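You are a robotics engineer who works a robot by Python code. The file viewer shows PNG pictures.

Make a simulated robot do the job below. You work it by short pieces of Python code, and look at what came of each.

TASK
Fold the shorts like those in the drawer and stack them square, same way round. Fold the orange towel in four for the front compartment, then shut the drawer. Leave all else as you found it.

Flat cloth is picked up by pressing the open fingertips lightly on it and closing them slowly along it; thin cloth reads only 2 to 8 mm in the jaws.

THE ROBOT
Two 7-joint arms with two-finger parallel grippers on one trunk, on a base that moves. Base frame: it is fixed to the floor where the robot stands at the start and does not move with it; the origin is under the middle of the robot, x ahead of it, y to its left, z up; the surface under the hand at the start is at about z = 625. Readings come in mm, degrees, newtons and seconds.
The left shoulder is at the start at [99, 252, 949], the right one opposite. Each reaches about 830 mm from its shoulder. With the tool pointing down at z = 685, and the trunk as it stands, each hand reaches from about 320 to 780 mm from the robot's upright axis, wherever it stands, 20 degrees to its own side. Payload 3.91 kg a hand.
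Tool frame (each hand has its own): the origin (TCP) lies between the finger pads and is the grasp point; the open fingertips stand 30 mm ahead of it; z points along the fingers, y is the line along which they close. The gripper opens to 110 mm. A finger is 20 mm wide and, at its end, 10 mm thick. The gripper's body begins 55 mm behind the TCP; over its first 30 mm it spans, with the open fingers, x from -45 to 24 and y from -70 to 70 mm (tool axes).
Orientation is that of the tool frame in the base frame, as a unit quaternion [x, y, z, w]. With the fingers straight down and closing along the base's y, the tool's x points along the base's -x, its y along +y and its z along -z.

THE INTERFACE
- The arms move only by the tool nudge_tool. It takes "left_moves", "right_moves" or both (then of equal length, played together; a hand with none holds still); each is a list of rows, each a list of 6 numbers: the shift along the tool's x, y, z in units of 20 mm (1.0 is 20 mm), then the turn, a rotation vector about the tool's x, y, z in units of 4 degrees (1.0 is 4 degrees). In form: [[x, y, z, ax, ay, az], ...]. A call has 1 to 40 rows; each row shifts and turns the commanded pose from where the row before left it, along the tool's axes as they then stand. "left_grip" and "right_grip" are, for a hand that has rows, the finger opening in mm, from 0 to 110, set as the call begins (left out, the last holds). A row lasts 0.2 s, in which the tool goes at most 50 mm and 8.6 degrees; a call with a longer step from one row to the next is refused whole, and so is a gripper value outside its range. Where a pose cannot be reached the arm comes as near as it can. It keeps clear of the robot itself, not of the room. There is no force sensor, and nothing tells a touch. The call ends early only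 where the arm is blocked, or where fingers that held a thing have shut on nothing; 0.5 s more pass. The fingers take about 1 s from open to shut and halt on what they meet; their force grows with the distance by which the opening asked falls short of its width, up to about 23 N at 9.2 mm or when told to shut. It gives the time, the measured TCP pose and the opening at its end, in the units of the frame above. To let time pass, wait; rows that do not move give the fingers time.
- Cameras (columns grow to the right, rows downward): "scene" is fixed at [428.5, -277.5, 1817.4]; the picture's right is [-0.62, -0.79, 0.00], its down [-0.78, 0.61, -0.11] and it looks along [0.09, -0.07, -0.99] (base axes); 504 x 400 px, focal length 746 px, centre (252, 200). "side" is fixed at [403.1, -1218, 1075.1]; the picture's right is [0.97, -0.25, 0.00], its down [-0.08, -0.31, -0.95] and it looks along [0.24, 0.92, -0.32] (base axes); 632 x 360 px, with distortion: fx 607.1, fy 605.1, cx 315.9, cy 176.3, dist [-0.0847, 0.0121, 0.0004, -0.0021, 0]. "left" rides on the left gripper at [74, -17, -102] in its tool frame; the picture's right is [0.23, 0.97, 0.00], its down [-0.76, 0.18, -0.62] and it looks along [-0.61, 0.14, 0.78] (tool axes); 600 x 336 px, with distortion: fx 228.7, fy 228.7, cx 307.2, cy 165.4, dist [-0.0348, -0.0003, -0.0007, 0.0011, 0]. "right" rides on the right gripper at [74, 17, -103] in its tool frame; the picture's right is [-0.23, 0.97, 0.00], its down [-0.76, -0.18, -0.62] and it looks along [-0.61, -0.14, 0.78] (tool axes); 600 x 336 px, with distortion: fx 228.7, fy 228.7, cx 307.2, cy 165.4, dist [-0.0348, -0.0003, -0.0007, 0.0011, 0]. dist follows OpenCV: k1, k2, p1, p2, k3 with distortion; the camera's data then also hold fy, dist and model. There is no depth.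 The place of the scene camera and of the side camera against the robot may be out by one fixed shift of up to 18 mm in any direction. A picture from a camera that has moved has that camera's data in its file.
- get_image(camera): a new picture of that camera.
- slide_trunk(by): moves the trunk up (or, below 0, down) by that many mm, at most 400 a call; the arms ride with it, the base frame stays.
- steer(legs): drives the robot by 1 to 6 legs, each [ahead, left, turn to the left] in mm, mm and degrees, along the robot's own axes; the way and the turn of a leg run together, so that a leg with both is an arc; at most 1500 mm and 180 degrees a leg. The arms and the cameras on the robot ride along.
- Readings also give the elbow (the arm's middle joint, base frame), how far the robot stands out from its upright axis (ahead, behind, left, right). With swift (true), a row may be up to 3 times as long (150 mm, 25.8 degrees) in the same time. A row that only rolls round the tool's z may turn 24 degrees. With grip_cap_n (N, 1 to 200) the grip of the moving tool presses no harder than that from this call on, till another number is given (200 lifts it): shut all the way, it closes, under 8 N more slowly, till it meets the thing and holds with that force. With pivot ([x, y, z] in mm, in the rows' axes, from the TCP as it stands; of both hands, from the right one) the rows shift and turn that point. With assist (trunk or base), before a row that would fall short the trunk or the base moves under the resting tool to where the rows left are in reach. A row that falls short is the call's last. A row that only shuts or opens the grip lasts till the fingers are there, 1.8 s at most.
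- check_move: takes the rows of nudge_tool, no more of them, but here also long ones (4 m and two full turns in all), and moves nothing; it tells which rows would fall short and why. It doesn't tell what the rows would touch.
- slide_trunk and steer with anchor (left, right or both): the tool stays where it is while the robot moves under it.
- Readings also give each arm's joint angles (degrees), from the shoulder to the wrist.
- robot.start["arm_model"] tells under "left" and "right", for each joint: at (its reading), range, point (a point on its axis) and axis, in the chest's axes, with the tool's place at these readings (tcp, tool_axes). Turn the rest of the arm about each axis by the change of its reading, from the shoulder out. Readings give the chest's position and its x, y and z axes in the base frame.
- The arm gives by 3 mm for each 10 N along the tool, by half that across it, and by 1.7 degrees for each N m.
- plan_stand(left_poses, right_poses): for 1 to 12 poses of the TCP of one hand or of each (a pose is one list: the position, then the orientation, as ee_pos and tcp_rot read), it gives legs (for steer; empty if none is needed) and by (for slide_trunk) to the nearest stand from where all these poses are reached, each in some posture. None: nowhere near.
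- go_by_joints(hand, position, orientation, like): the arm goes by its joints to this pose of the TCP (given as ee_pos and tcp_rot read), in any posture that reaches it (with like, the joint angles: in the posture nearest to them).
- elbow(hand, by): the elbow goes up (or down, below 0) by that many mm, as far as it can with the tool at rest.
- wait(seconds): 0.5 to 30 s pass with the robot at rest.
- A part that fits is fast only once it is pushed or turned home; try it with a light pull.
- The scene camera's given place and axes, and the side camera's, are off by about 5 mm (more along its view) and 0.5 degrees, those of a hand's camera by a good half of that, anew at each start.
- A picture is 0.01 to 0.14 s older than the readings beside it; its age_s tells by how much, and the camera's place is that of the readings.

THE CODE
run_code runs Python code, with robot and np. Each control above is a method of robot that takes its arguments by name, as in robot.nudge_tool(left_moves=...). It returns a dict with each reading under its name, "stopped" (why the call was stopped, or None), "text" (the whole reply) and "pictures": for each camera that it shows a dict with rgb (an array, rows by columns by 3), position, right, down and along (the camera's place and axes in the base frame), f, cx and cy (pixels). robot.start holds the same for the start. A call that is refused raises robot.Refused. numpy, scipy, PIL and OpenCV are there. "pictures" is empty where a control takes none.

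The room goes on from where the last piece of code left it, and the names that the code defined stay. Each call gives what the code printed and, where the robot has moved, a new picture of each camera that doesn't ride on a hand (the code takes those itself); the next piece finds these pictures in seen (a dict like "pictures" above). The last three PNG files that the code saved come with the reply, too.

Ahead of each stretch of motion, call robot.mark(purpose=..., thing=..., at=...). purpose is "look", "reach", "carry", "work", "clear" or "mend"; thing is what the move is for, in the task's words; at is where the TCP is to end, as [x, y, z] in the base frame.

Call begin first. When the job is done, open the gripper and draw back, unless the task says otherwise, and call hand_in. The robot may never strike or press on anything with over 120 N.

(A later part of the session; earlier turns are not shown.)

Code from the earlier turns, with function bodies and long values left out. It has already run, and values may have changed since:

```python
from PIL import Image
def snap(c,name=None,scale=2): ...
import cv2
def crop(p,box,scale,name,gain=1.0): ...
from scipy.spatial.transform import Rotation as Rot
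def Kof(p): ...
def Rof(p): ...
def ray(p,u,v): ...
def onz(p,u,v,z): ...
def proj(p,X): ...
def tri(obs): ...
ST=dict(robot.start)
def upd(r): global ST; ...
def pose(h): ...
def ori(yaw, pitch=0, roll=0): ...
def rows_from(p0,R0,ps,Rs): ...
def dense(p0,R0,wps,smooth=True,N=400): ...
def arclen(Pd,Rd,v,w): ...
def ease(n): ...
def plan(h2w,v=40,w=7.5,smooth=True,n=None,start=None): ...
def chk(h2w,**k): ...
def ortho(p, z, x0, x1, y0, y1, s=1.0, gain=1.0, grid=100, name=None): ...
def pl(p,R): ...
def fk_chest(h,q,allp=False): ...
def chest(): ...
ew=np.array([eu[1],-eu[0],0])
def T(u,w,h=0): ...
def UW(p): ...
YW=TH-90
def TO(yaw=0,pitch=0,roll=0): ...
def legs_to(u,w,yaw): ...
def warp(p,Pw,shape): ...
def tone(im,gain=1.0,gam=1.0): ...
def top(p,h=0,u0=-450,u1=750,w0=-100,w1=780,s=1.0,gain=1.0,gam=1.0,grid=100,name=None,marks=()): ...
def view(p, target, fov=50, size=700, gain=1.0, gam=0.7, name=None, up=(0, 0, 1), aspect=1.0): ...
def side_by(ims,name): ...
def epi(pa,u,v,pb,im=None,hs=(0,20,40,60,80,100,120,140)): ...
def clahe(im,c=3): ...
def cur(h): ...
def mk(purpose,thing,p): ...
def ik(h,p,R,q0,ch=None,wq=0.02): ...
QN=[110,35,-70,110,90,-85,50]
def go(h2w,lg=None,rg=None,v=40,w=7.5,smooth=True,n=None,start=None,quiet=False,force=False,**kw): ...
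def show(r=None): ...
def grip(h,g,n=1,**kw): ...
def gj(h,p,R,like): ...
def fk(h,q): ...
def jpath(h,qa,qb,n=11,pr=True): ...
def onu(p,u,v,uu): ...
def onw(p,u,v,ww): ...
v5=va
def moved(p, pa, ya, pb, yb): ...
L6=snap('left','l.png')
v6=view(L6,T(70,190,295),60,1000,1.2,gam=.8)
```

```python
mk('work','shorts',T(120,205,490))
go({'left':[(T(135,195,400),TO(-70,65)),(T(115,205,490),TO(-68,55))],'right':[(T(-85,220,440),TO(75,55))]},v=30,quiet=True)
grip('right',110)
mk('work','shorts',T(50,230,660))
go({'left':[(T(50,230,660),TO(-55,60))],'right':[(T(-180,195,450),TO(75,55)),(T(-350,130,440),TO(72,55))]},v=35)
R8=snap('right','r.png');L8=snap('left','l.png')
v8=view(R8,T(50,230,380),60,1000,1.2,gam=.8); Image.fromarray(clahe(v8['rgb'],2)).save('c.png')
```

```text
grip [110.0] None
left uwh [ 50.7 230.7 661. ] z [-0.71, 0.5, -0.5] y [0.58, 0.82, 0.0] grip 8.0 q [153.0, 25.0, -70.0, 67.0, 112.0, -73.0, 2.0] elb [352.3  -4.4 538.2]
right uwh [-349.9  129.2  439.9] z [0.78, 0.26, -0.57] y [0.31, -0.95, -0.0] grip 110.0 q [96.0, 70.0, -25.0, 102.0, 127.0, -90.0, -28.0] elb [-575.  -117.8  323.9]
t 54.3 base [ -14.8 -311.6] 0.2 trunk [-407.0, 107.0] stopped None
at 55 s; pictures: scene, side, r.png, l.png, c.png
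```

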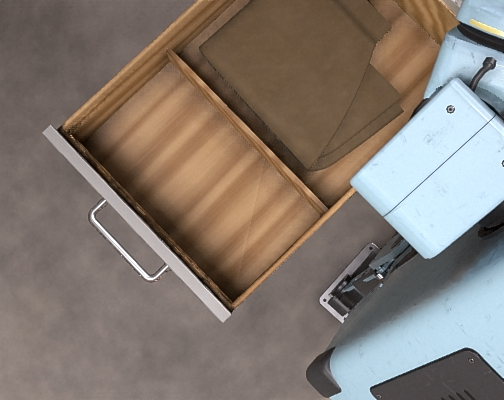

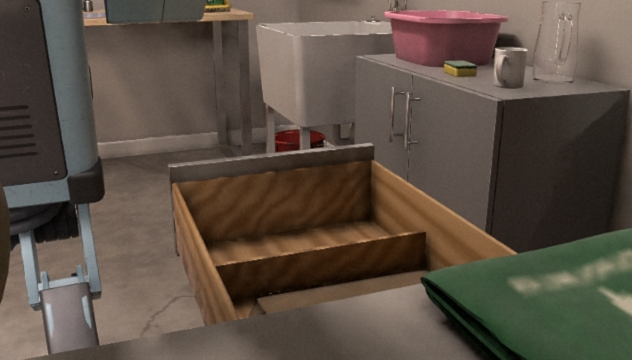

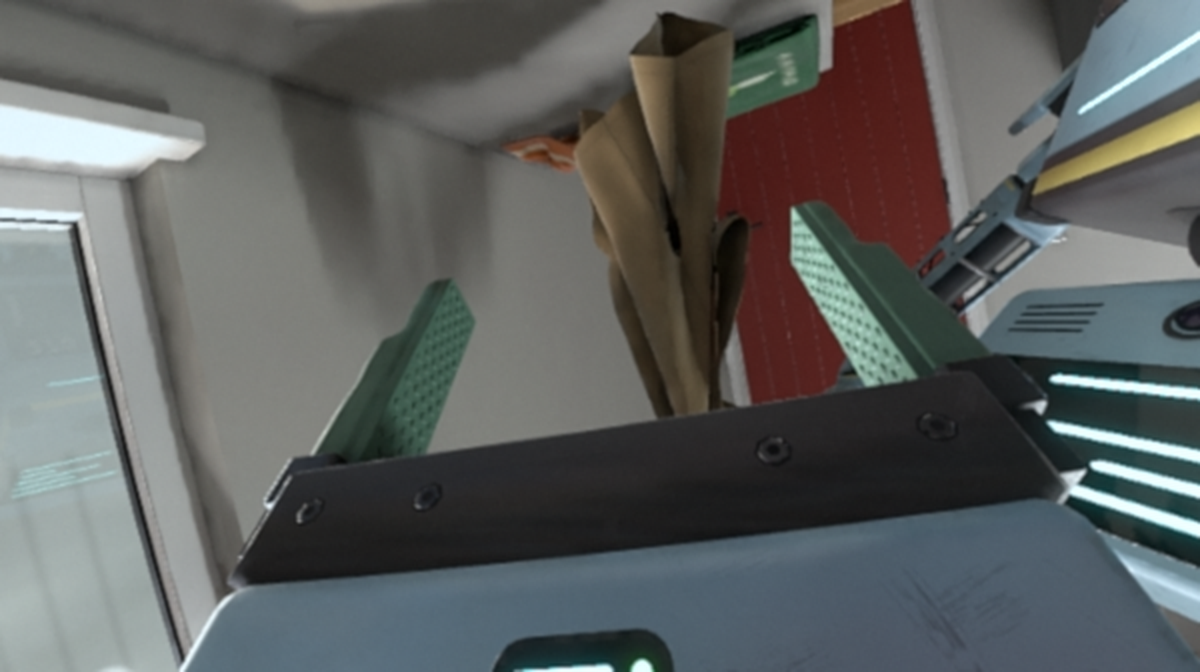

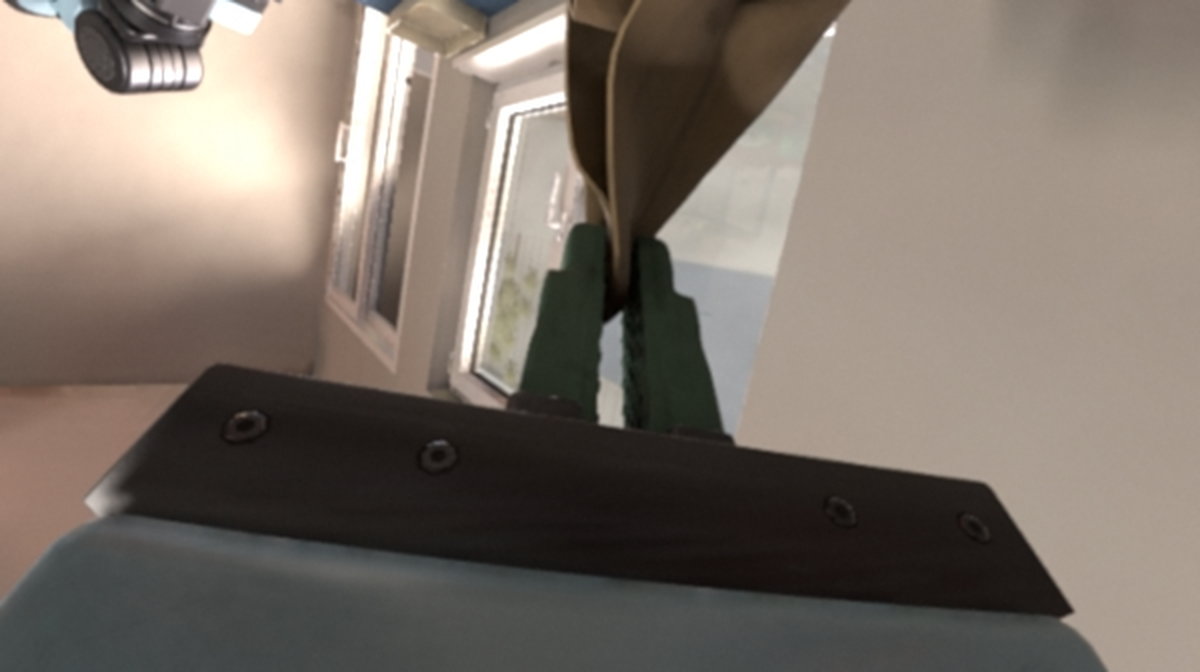

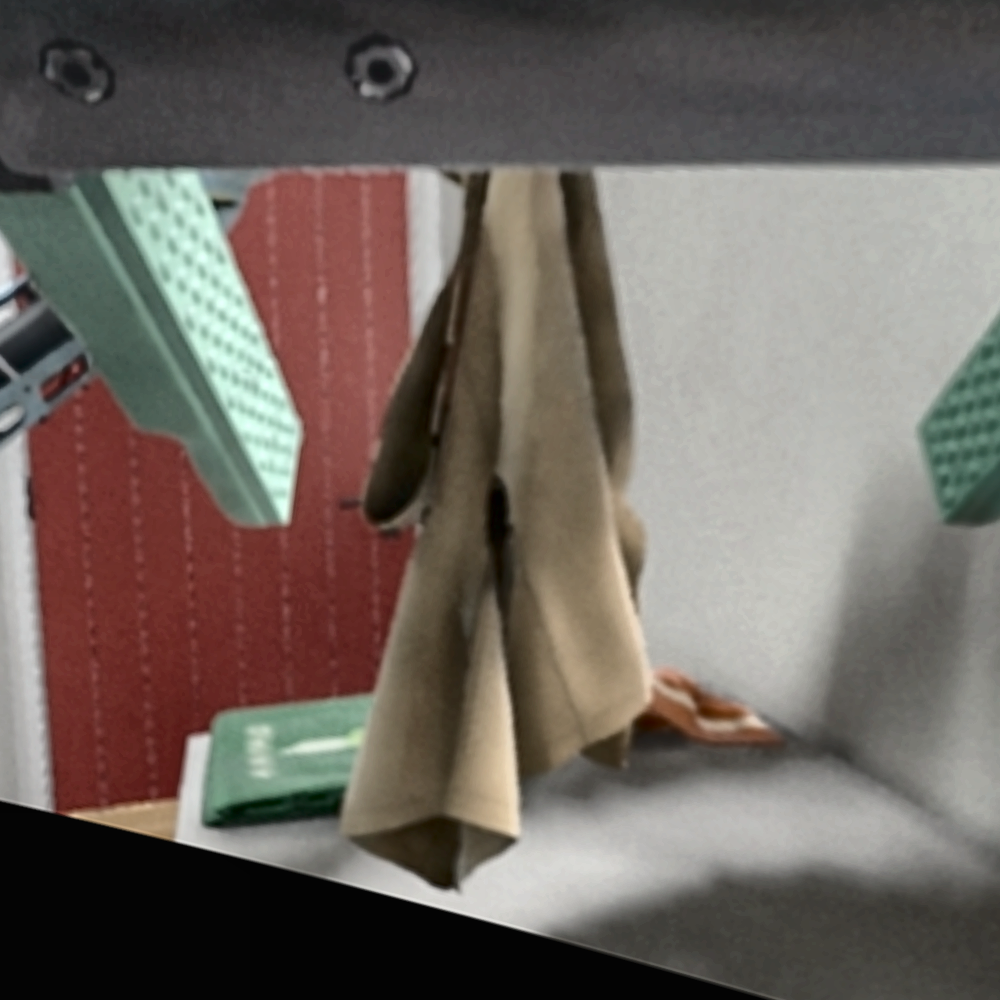

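```python
a={'left':[(T(70,290,640),TO(5,65))],'right':[(T(-170,110,470),TO(52,76))]}
for h in a:
    q,e,el=ik(h,*a[h][-1],ST[h+'_joint angles']); print(q,e,UW(el))
mk('reach','side of the waistband',T(-170,110,470))
go(a,v=30,w=6)
R9=snap('right','r.png');L9=snap('left','l.png')
v9=view(R9,T(60,260,480),60,1000,1.2,gam=.8); Image.fromarray(clahe(v9['rgb'],2)).save('c.png')
```

```text
[162.7  14.5 -91.1  70.4  72.7 -82.6  60. ] 0.013716481271083238 [292.1 -21.5 580.8]
[ 95.1  52.8 -22.  134.7  83.9 -66.1  27.2] 0.019670681074355316 [-524.8  -38.8  292.4]
STOPPED time: 58.0
left_ee_pos: [298.3, -1076.7, 1442.4]
left_tcp_rot: [0.539, 0.651, -0.341, 0.412]
left_grip_width: 0.0
left_joint angles: [156.1, 13.9, -80.0, 70.2, 63.9, -88.9, 57.3]
left_elbow: [487.9, -765.8, 1361.9]
right_ee_pos: [42.4, -921.4, 1272.5]
right_tcp_rot: [0.219, 0.757, -0.17, 0.592]
right_grip_width: 110.0
right_joint angles: [102.2, 60.6, -32.8, 134.8, 86.3, -56.7, 28.2]
right_elbow: [-353.0, -784.1, 1126.9]
left joints allow a turn about the tool's z of: [230.0, -150.0]
right joints allow a turn about the tool's z of: [140.0, -200.0]
trunk travel left (down, up): [-408.0, 106.0]
robot x, y, heading: [153.8, -486.5, -84.0]
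stands out: [630.0, 290.0, 380.0, 610.0]
chest position: [157.4, -532.3, 1153.9]
chest axes: [[0.0946, -0.8939, -0.4382], [0.9944, 0.1053, 0.0], [0.0462, -0.4358, 0.8989]]
stopped in row 12 (left hand): the held thing left the tool; the commanded pose is now the measured one
left uwh [ 69.3 290.2 639.4] z [0.08, 0.9, -0.43] y [1.0, -0.09, 0.0] grip 0.0 q [156.0, 14.0, -80.0, 70.0, 64.0, -89.0, 57.0] elb [289.4   0.  558.9]
right uwh [-169.6  109.8  469.5] z [0.77, 0.6, -0.24] y [0.62, -0.79, 0.0] grip 110.0 q [102.0, 61.0, -33.0, 135.0, 86.0, -57.0, 28.0] elb [-549.1  -66.7  323.9]
t 58.0 base [ -14.8 -311.6] 0.2 trunk [-408.0, 106.0] stopped stopped in row 12 (left hand): the held thing left the tool; the commanded pose is now the measured one
at 58 s; pictures: scene, side, r.png, l.png, c.png
```

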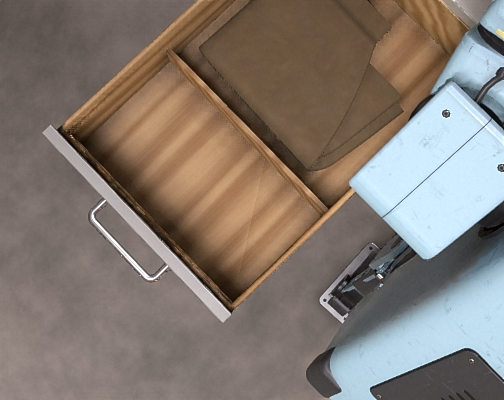

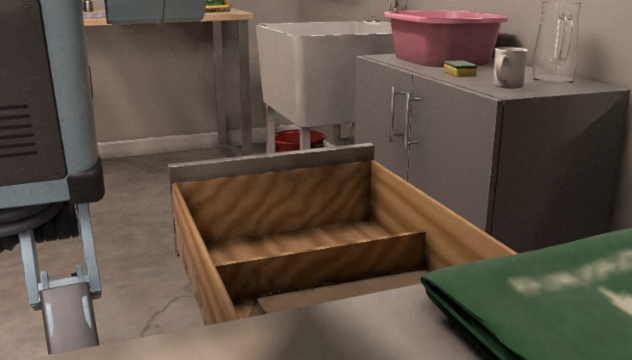

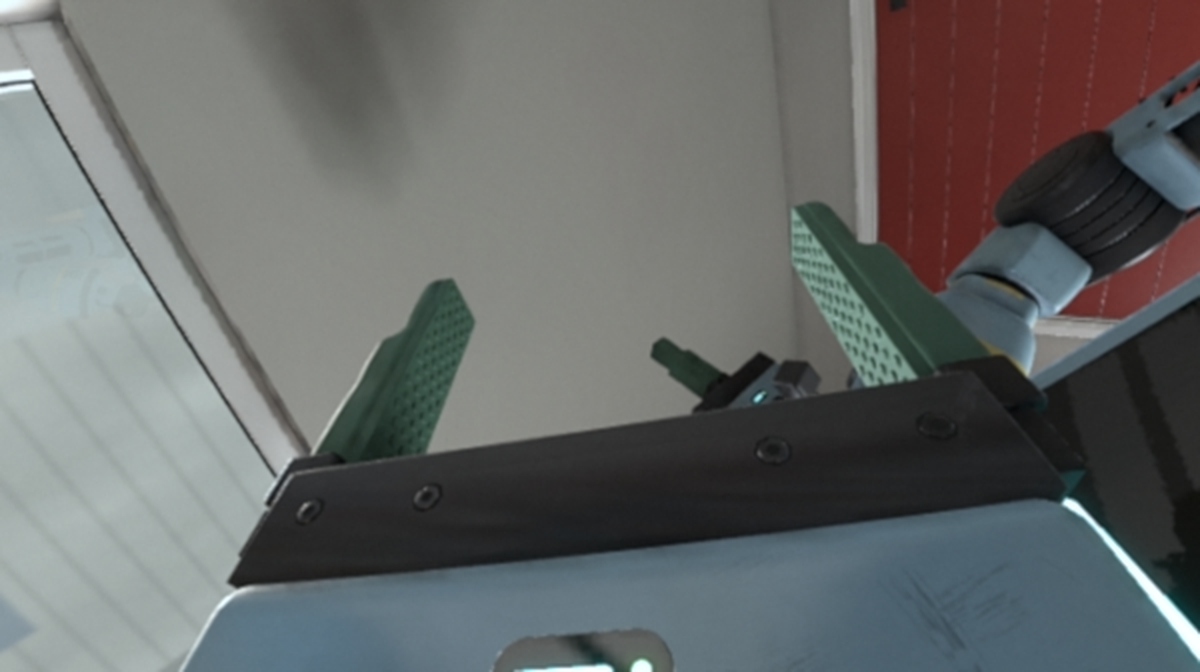

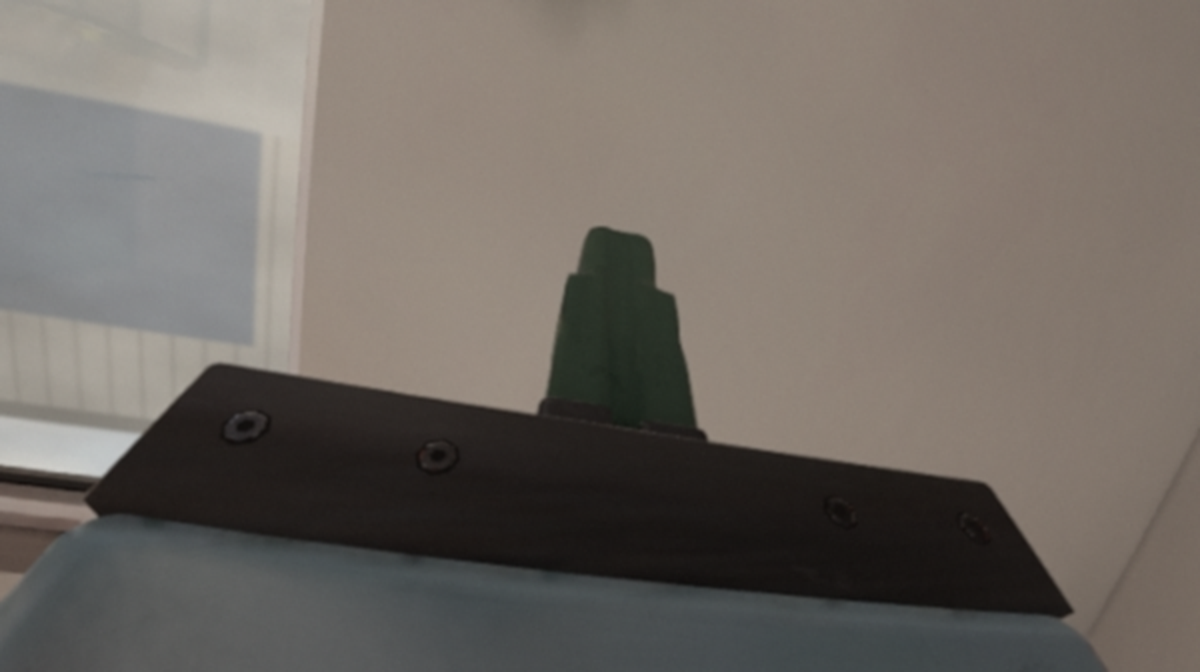

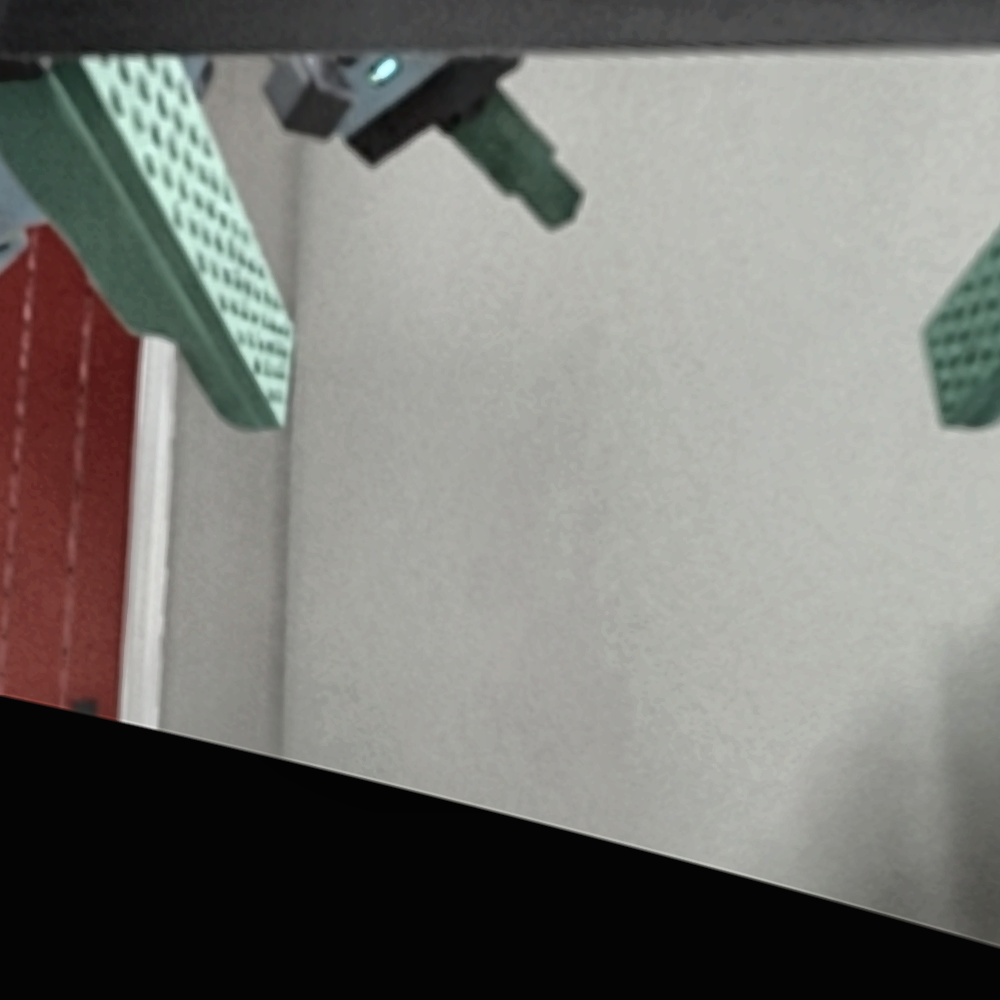

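```python
mk('mend','shorts',T(-150,170,340))
go({'left':[(T(210,190,360),TO(-35,10))],'right':[(T(-150,170,340),TO(40,10))]},lg=110)
L10=snap('left','l.png');R10=snap('right','r.png')
def both(L,R,u=30,w=260,h=40,fov=60,size=750,name='c.png',gl=1.3,gr=1.2):
    va=view(L,T(u,w,h),fov,size,gl,up=ew); vb=view(R,T(u,w,h),fov,size,gr,up=ew); side_by([clahe(va['rgb'],1.5),clahe(vb['rgb'],1.5)],name); return va,vb
va,vb=both(L10,R10)
```

```text
left uwh [210.9 190.  359.5] z [-0.1, 0.15, -0.98] y [0.82, 0.58, -0.0] grip 109.8 q [133.0, 46.0, -77.0, 100.0, 103.0, -103.0, 22.0] elb [455.2  -8.1 420.9]
right uwh [-150.1  170.6  340.5] z [0.11, 0.13, -0.98] y [0.76, -0.64, 0.0] grip 110.0 q [127.0, 35.0, -72.0, 103.0, 100.0, -103.0, 31.0] elb [-433.9   36.3  407. ]
t 61.0 base [ -14.8 -311.6] 0.2 trunk [-408.0, 106.0] stopped None
at 61 s; pictures: scene, side, l.png, r.png, c.png
```

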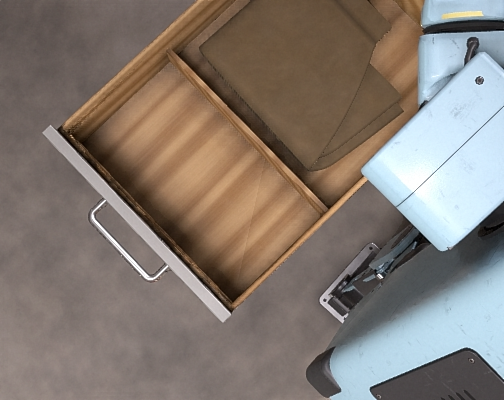

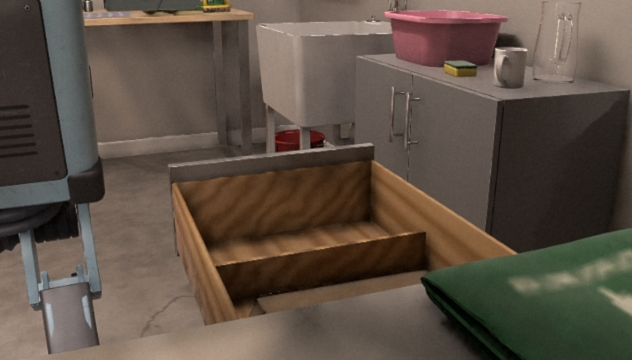

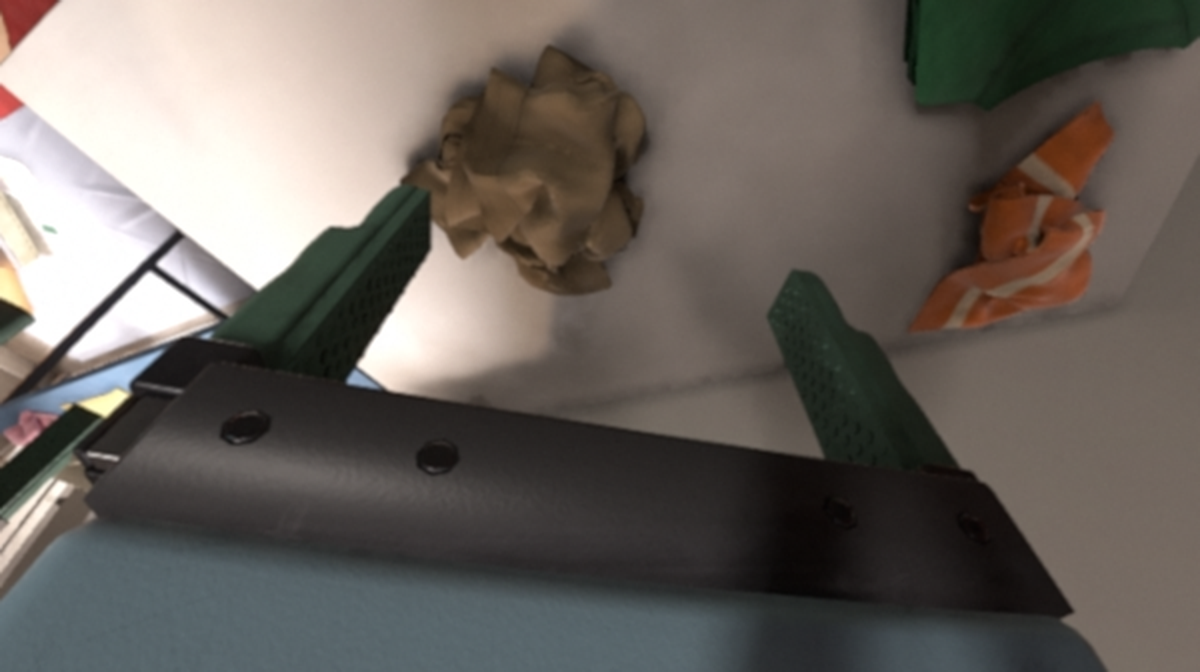

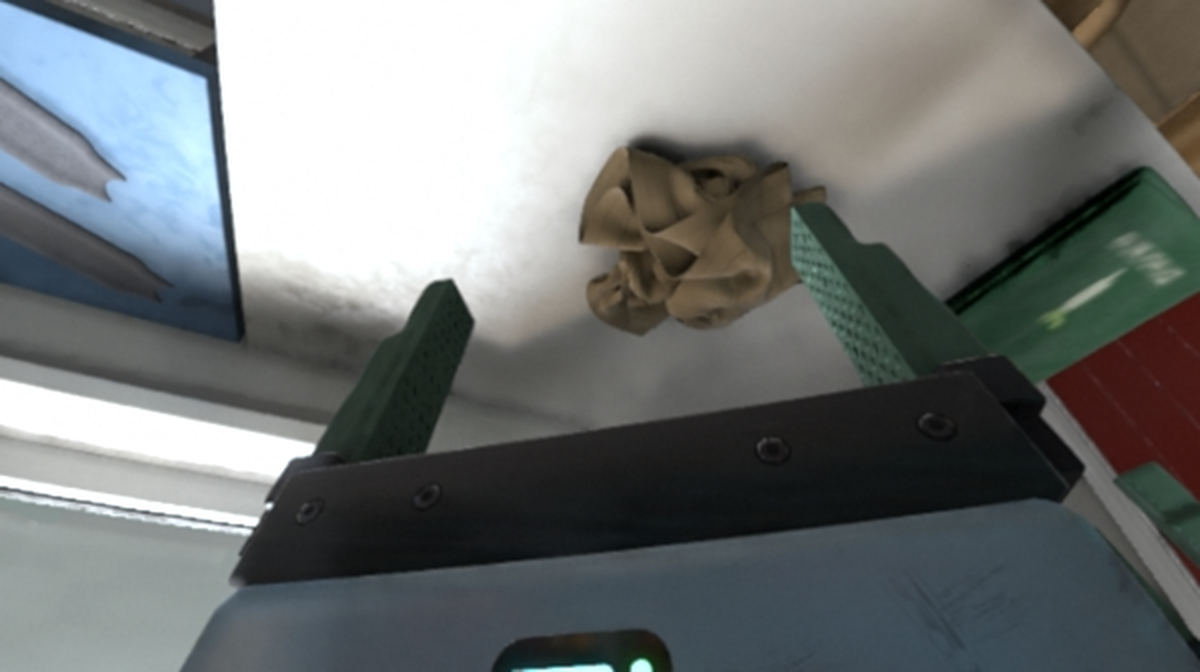

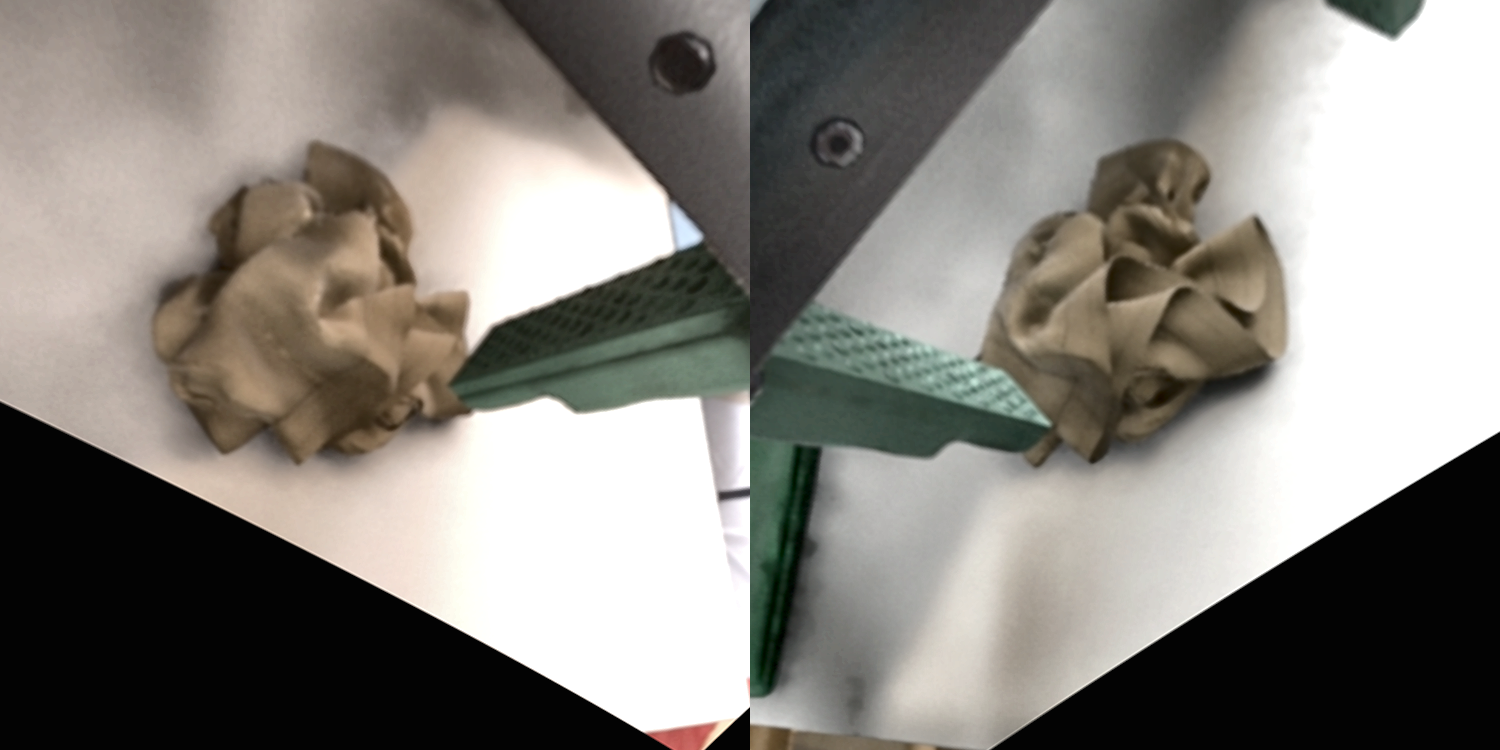

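```python
va=view(L10,T(30,250,50),32,1000,1.6,up=ew); vb=view(R10,T(10,250,50),32,1000,1.5,up=ew)
def sharp(im,a=1.0,s=5):
    b=cv2.GaussianBlur(im,(0,0),s); return np.clip(im.astype(float)*(1+a)-a*b,0,255).astype(np.uint8)
Image.fromarray(sharp(clahe(va['rgb'],2))).save('a.png');Image.fromarray(sharp(clahe(vb['rgb'],2))).save('b.png')
```

```text
at 61 s; pictures: a.png, b.png
```

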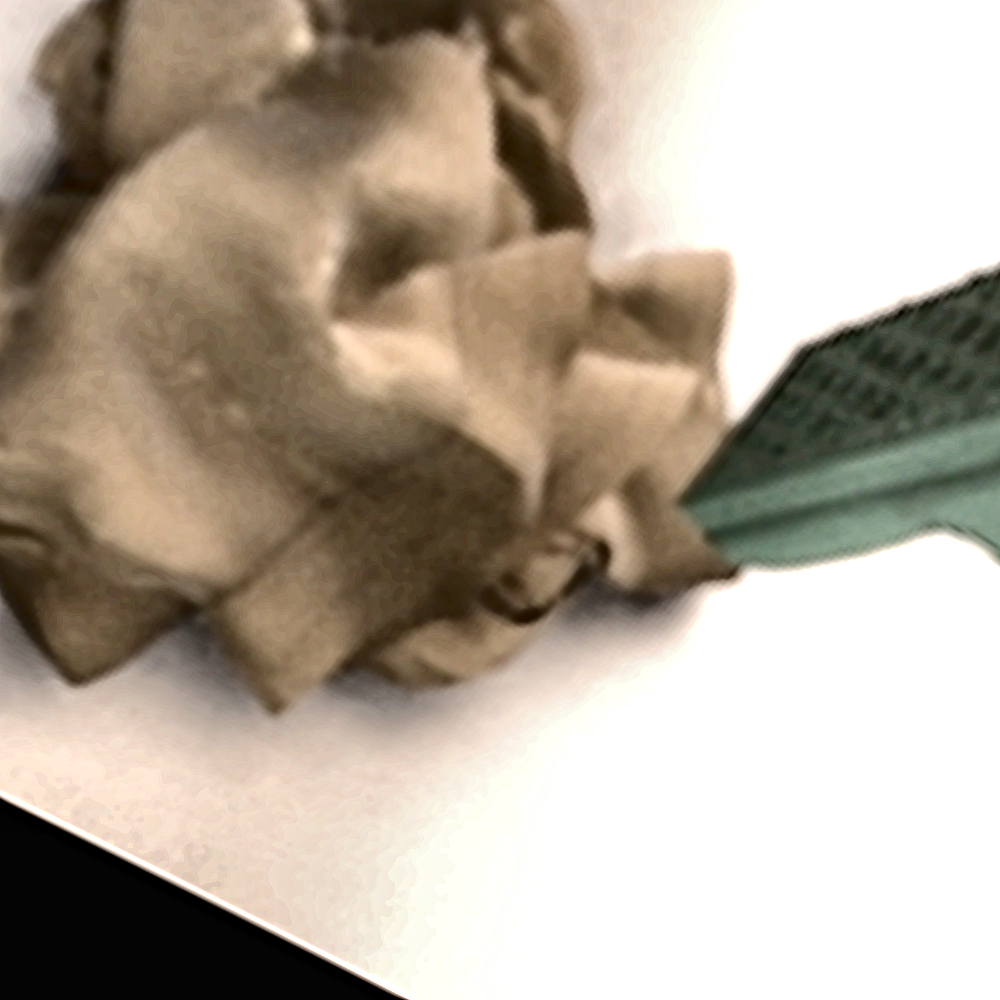

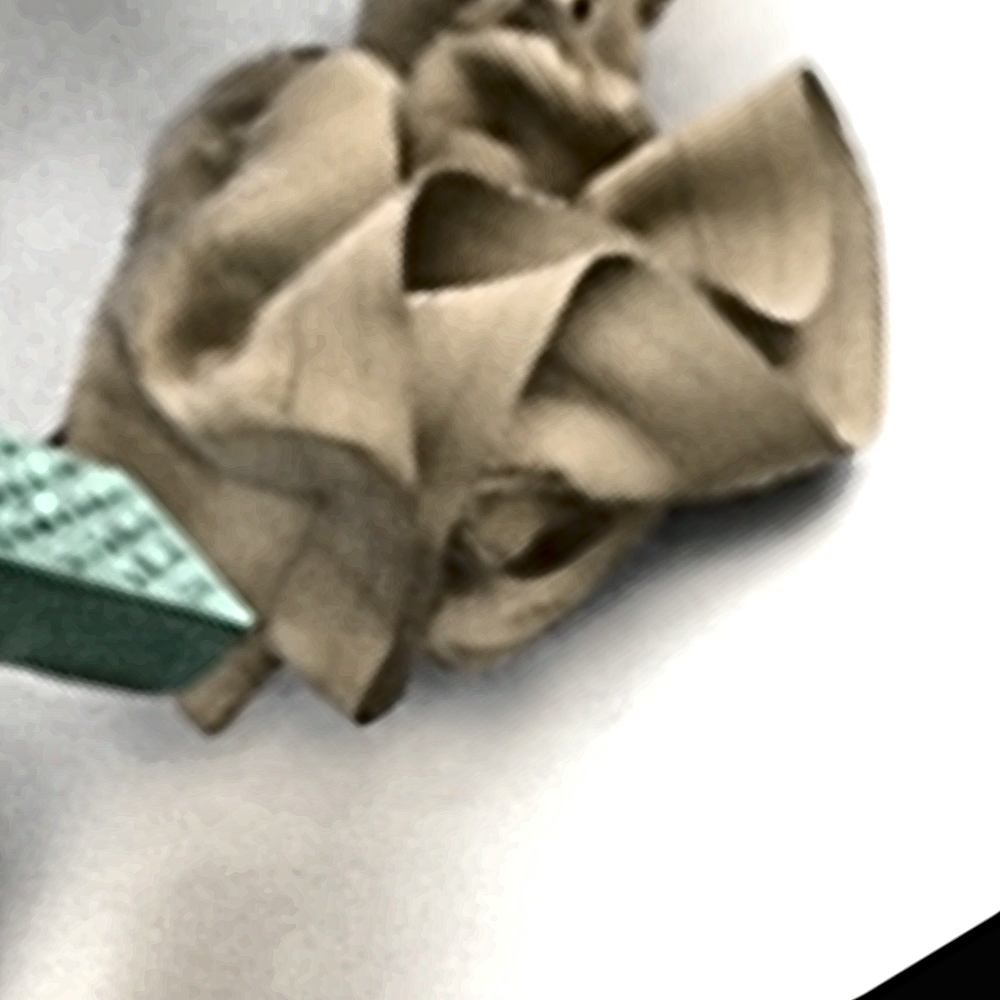

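```python
for n,a_,b_ in [('P1',(278,712),(365,720)),('P1 low',(210,605),(270,635)),('P2',(730,252),(808,65)),('hem?',(78,683),(210,732)),('top',(582,233),(445,170)),('mid',(697,372),(612,257)),('near',(738,572),(850,452)),('seam',(325,503),(312,515)),('band',(522,495),(415,490)),('P2low',(605,278),(660,140))]:
    X,e=tri([(va,*a_),(vb,*b_)]); print(n,UW(X),e)
```

```text
P1 [ 75.6 200.1  10.4] [6.1, 6.1]
P1 low [100.7 224.7  23.8] [7.0, 7.0]
P2 [-74.1 365.7  24.2] [5.9, 5.9]
hem? [130.8 202.3  11.3] [6.0, 6.0]
top [ 13.5 331.5  72.2] [6.5, 6.5]
mid [-30.4 300.   62.5] [5.1, 5.1]
near [-75.4 255.1  17.1] [3.6, 3.6]
seam [ 75.6 252.4  40. ] [7.4, 7.4]
band [ 29.  250.4  61.3] [2.0, 2.0]
P2low [-28.4 351.8  21.1] [10.3, 10.3]
at 61 s; pictures: none, as the robot has not moved
```

```python
def chest_at(u,w,yaw=0,dz=0):
    # chest pose for a base at (u,w,yaw), trunk dz from +200
    f=-dz/200; x=44.2+f*(83.5-44.2); z=1153.3+f*(961.2-1153.3); pit=26.05+f*(38.5-26.05)
    Rz=Rot.from_euler('z',YW+yaw,degrees=True); b=T(u,w); b[2]=0
    return b+Rz.apply([x,0,z]),(Rz*Rot.from_euler('y',pit,degrees=True)).as_matrix()
def tst(h,uwh,o,base,q0=QN):
    q,e,el=ik(h,T(*uwh),TO(*o),q0,chest_at(*base)); print(h,uwh,o,base,'err',round(e,1),np.round(q).tolist(),np.round(UW(el)).tolist()); return q
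for base in[(-15,-311),(-15,-240),(-15,-200)]:
    tst('right',(-55,340,33),(100,12),base)
    tst('left',(75,222,33),(45,0),base)
    tst('right',(-190,560,480),(0,65),base)
    tst('right',(-190,80,33),(0,30),base)
    tst('right',(-300,540,33),(0,45),base)
```

```text
right (-55, 340, 33) (100, 12) (-15, -311) err 0.1 [102.0, -1.0, -80.0, 31.0, 85.0, -79.0, -70.0] [-231.0, 74.0, 264.0]
left (75, 222, 33) (45, 0) (-15, -311) err 0.0 [97.0, 22.0, -83.0, 85.0, 72.0, -89.0, 107.0] [334.0, 55.0, 240.0]
right (-190, 560, 480) (0, 65) (-15, -311) err 29.6 [133.0, -1.0, -81.0, 11.0, 67.0, -41.0, 18.0] [-230.0, 67.0, 444.0]
right (-190, 80, 33) (0, 30) (-15, -311) err 0.0 [82.0, 49.0, -87.0, 138.0, 28.0, -90.0, 88.0] [-497.0, -47.0, 207.0]
right (-300, 540, 33) (0, 45) (-15, -311) err 32.4 [99.0, 8.0, -78.0, 11.0, 72.0, -27.0, 7.0] [-283.0, 72.0, 251.0]
right (-55, 340, 33) (100, 12) (-15, -240) err 0.0 [100.0, 14.0, -84.0, 67.0, 84.0, -77.0, -48.0] [-320.0, 139.0, 251.0]
left (75, 222, 33) (45, 0) (-15, -240) err 0.0 [93.0, 27.0, -82.0, 103.0, 70.0, -92.0, 119.0] [362.0, 109.0, 225.0]
right (-190, 560, 480) (0, 65) (-15, -240) err 0.0 [134.0, 15.0, -81.0, 47.0, 57.0, -57.0, 38.0] [-324.0, 134.0, 446.0]
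right (-190, 80, 33) (0, 30) (-15, -240) err 32.0 [75.0, 44.0, -88.0, 142.0, 24.0, -101.0, 92.0] [-477.0, 19.0, 172.0]
right (-300, 540, 33) (0, 45) (-15, -240) err 0.0 [97.0, 26.0, -84.0, 48.0, 53.0, -37.0, 38.0] [-385.0, 119.0, 244.0]
right (-55, 340, 33) (100, 12) (-15, -200) err 0.0 [99.0, 19.0, -86.0, 80.0, 82.0, -76.0, -40.0] [-347.0, 173.0, 250.0]
left (75, 222, 33) (45, 0) (-15, -200) err 0.0 [91.0, 29.0, -82.0, 111.0, 68.0, -93.0, 125.0] [373.0, 140.0, 215.0]
right (-190, 560, 480) (0, 65) (-15, -200) err 0.0 [132.0, 22.0, -78.0, 64.0, 51.0, -65.0, 46.0] [-366.0, 167.0, 437.0]
right (-190, 80, 33) (0, 30) (-15, -200) err 55.4 [73.0, 38.0, -93.0, 142.0, 19.0, -110.0, 97.0] [-448.0, 65.0, 148.0]
right (-300, 540, 33) (0, 45) (-15, -200) err 0.0 [94.0, 34.0, -81.0, 65.0, 43.0, -43.0, 48.0] [-430.0, 134.0, 235.0]
at 61 s; pictures: none, as the robot has not moved
```

```python
mk('reach','waist corners of the shorts',T(-62,335,30))
r=upd(robot.steer(legs=[[55,0,0]])); print(r['stopped'])
go({'left':[(T(110,175,170),TO(40,0))],'right':[(T(-95,335,160),TO(95,12))]},lg=80,rg=90)
L11=snap('left','l.png');R11=snap('right','r.png')
```

```text
None
left uwh [109.8 175.6 169.5] z [0.0, 0.0, -1.0] y [0.77, -0.64, 0.0] grip 79.8 q [120.0, 36.0, -91.0, 116.0, 93.0, -89.0, 120.0] elb [407.5  94.8 360.9]
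right uwh [-94.7 335.6 159.2] z [0.21, -0.02, -0.98] y [-0.09, -1.0, 0.0] grip 90.0 q [109.0, 21.0, -78.0, 75.0, 90.0, -88.0, -42.0] elb [-358.8  130.3  310.9]
t 65.4 base [ -14.4 -252. ] 0.1 trunk [-408.0, 106.0] stopped None
at 65 s; pictures: scene, side, l.png, r.png
```

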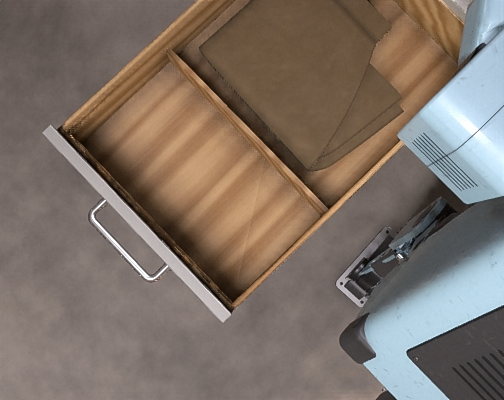

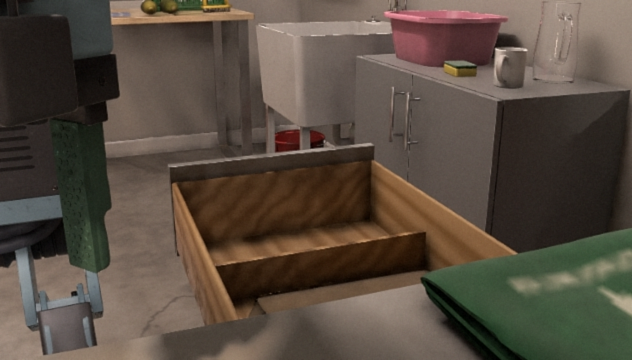

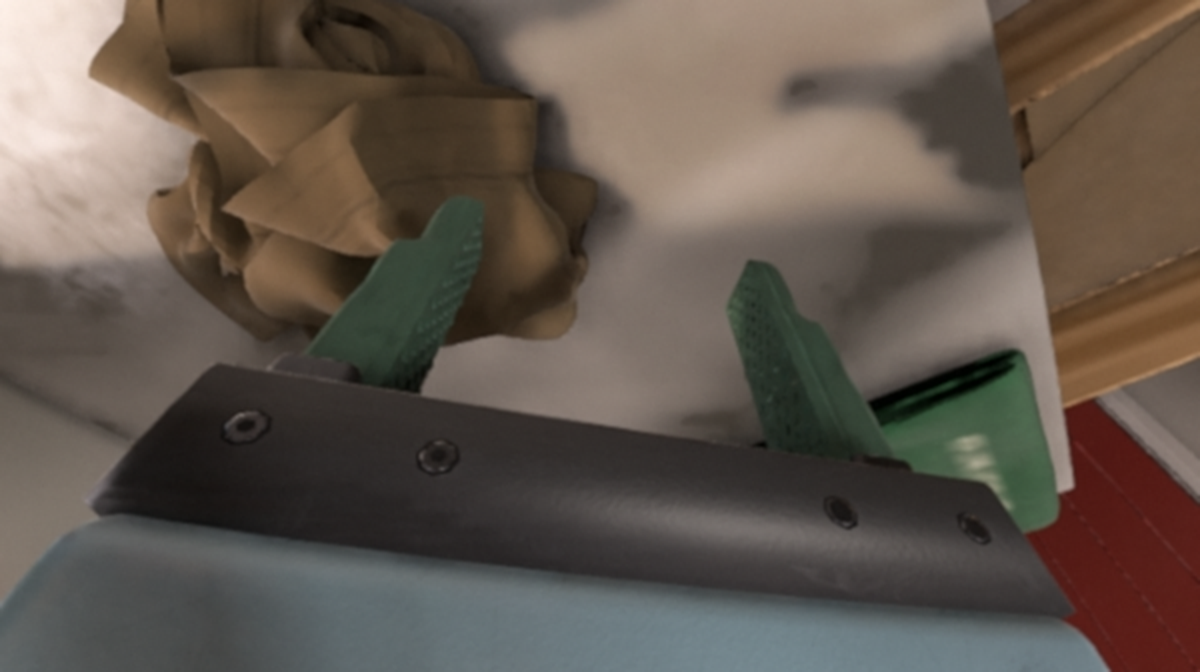

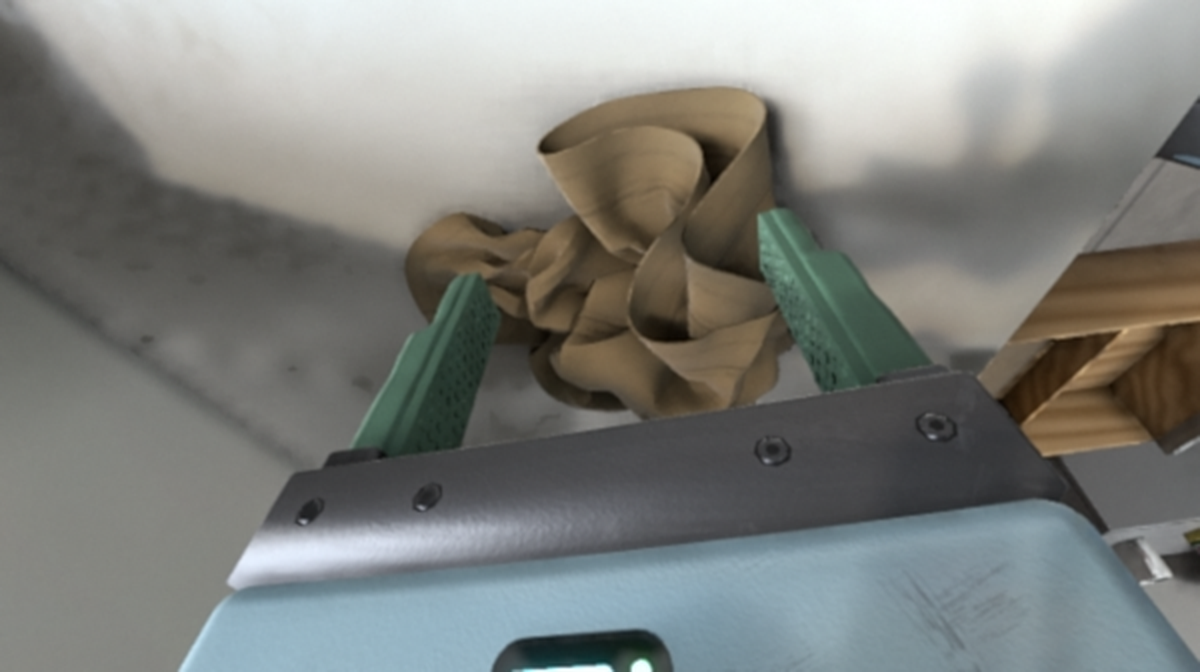

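```python
for n,o in [('P1',[(va,278,712),(L11,537/2,98/2)]),('P1low',[(va,210,605),(L11,535/2,176/2)]),('hem',[(va,78,683),(L11,598/2,183/2)]),('band',[(va,522,495),(L11,357/2,101/2)]),('seam',[(va,455,415),(L11,380/2,187/2)]),('P2L',[(va,730,252),(L11,89/2,75/2)]),
            ('P2',[(vb,808,65),(R11,538/2,151/2)]),('P2low',[(vb,685,128),(R11,578/2,212/2)]),('near',[(vb,850,452),(R11,765/2,103/2)]),('curl',[(vb,800,322),(R11,700/2,150/2)])]:
    X,e=tri(o); print(n,UW(X),e)
va2=view(L11,T(70,230,25),60,750,1.6,up=ew); vb2=view(R11,T(-55,320,25),60,750,1.4,up=ew); side_by([sharp(clahe(va2['rgb'],2)),sharp(clahe(vb2['rgb'],2))],'c.png')
```

```text
P1 [ 69.1 198.3  -8.2] [0.6, 0.6]
P1low [ 97.5 221.7  12.1] [1.1, 1.1]
hem [127.2 200.2  -4.8] [0.7, 0.7]
band [ 13.9 258.5  34. ] [0.1, 0.1]
seam [ 47.5 269.6  57.5] [0.6, 0.6]
P2L [-84.5 369.1  12.4] [3.9, 3.9]
P2 [-74.4 371.6  25.6] [0.4, 0.4]
P2low [-40.  357.6  33. ] [0.3, 0.3]
near [-77.6 257.1  20.1] [1.5, 1.5]
curl [-68.5 290.8  34.2] [1.2, 1.2]
at 65 s; pictures: c.png
```

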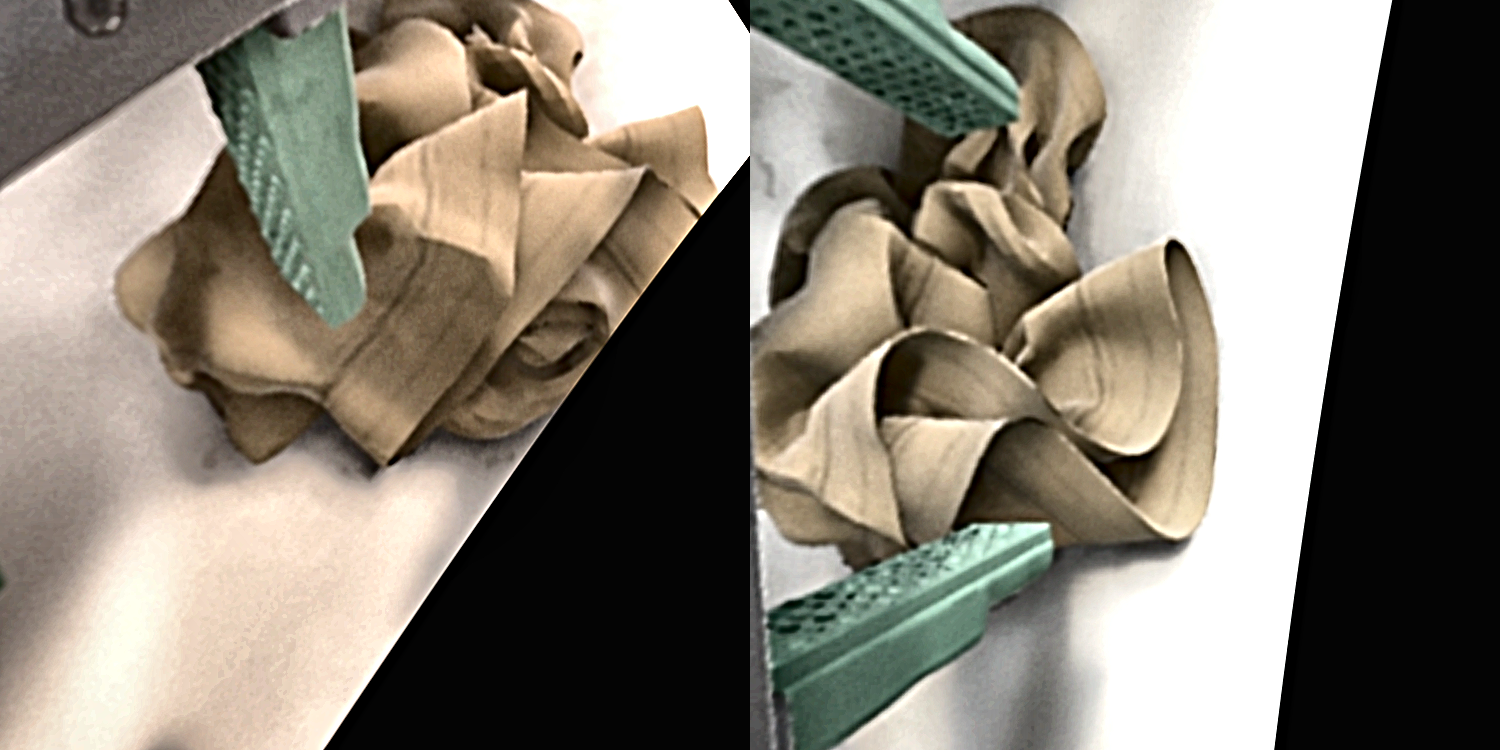

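```python
def tip(u,w,h,R): return (T(u,w,h)-R.apply([0,0,30]),R)
def tips(h): p,R=pose(h); return UW(p+R.apply([0,0,30]))
Rg=TO(100,10)
mk('reach','right waist corner of the shorts',tip(-57,339,-10,Rg)[0])
go({'right':[tip(-64,340,70,Rg),tip(-57,339,-10,Rg)],'left':[(T(200,170,220),TO(-30,20))]},rg=76,v=25,w=8)
print(tips('right'))
R12=snap('right','r.png');L12=snap('left','l.png')
```

```text
left uwh [200.3 170.8 221. ] z [-0.17, 0.3, -0.94] y [0.87, 0.5, 0.0] grip 79.8 q [122.0, 61.0, -86.0, 133.0, 86.0, -80.0, 43.0] elb [514.4  -6.9 365.9]
right uwh [-62.9 340.7  33.2] z [0.17, -0.05, -0.98] y [-0.17, -0.98, 0.02] grip 75.5 q [100.0, 12.0, -84.0, 62.0, 83.0, -80.0, -52.0] elb [-307.9  129.7  254.1]
t 68.6 base [ -14.5 -252.1] 0.1 trunk [-408.0, 106.0] stopped None
[-57.8 339.3   3.7]
at 69 s; pictures: scene, side, r.png, l.png
```

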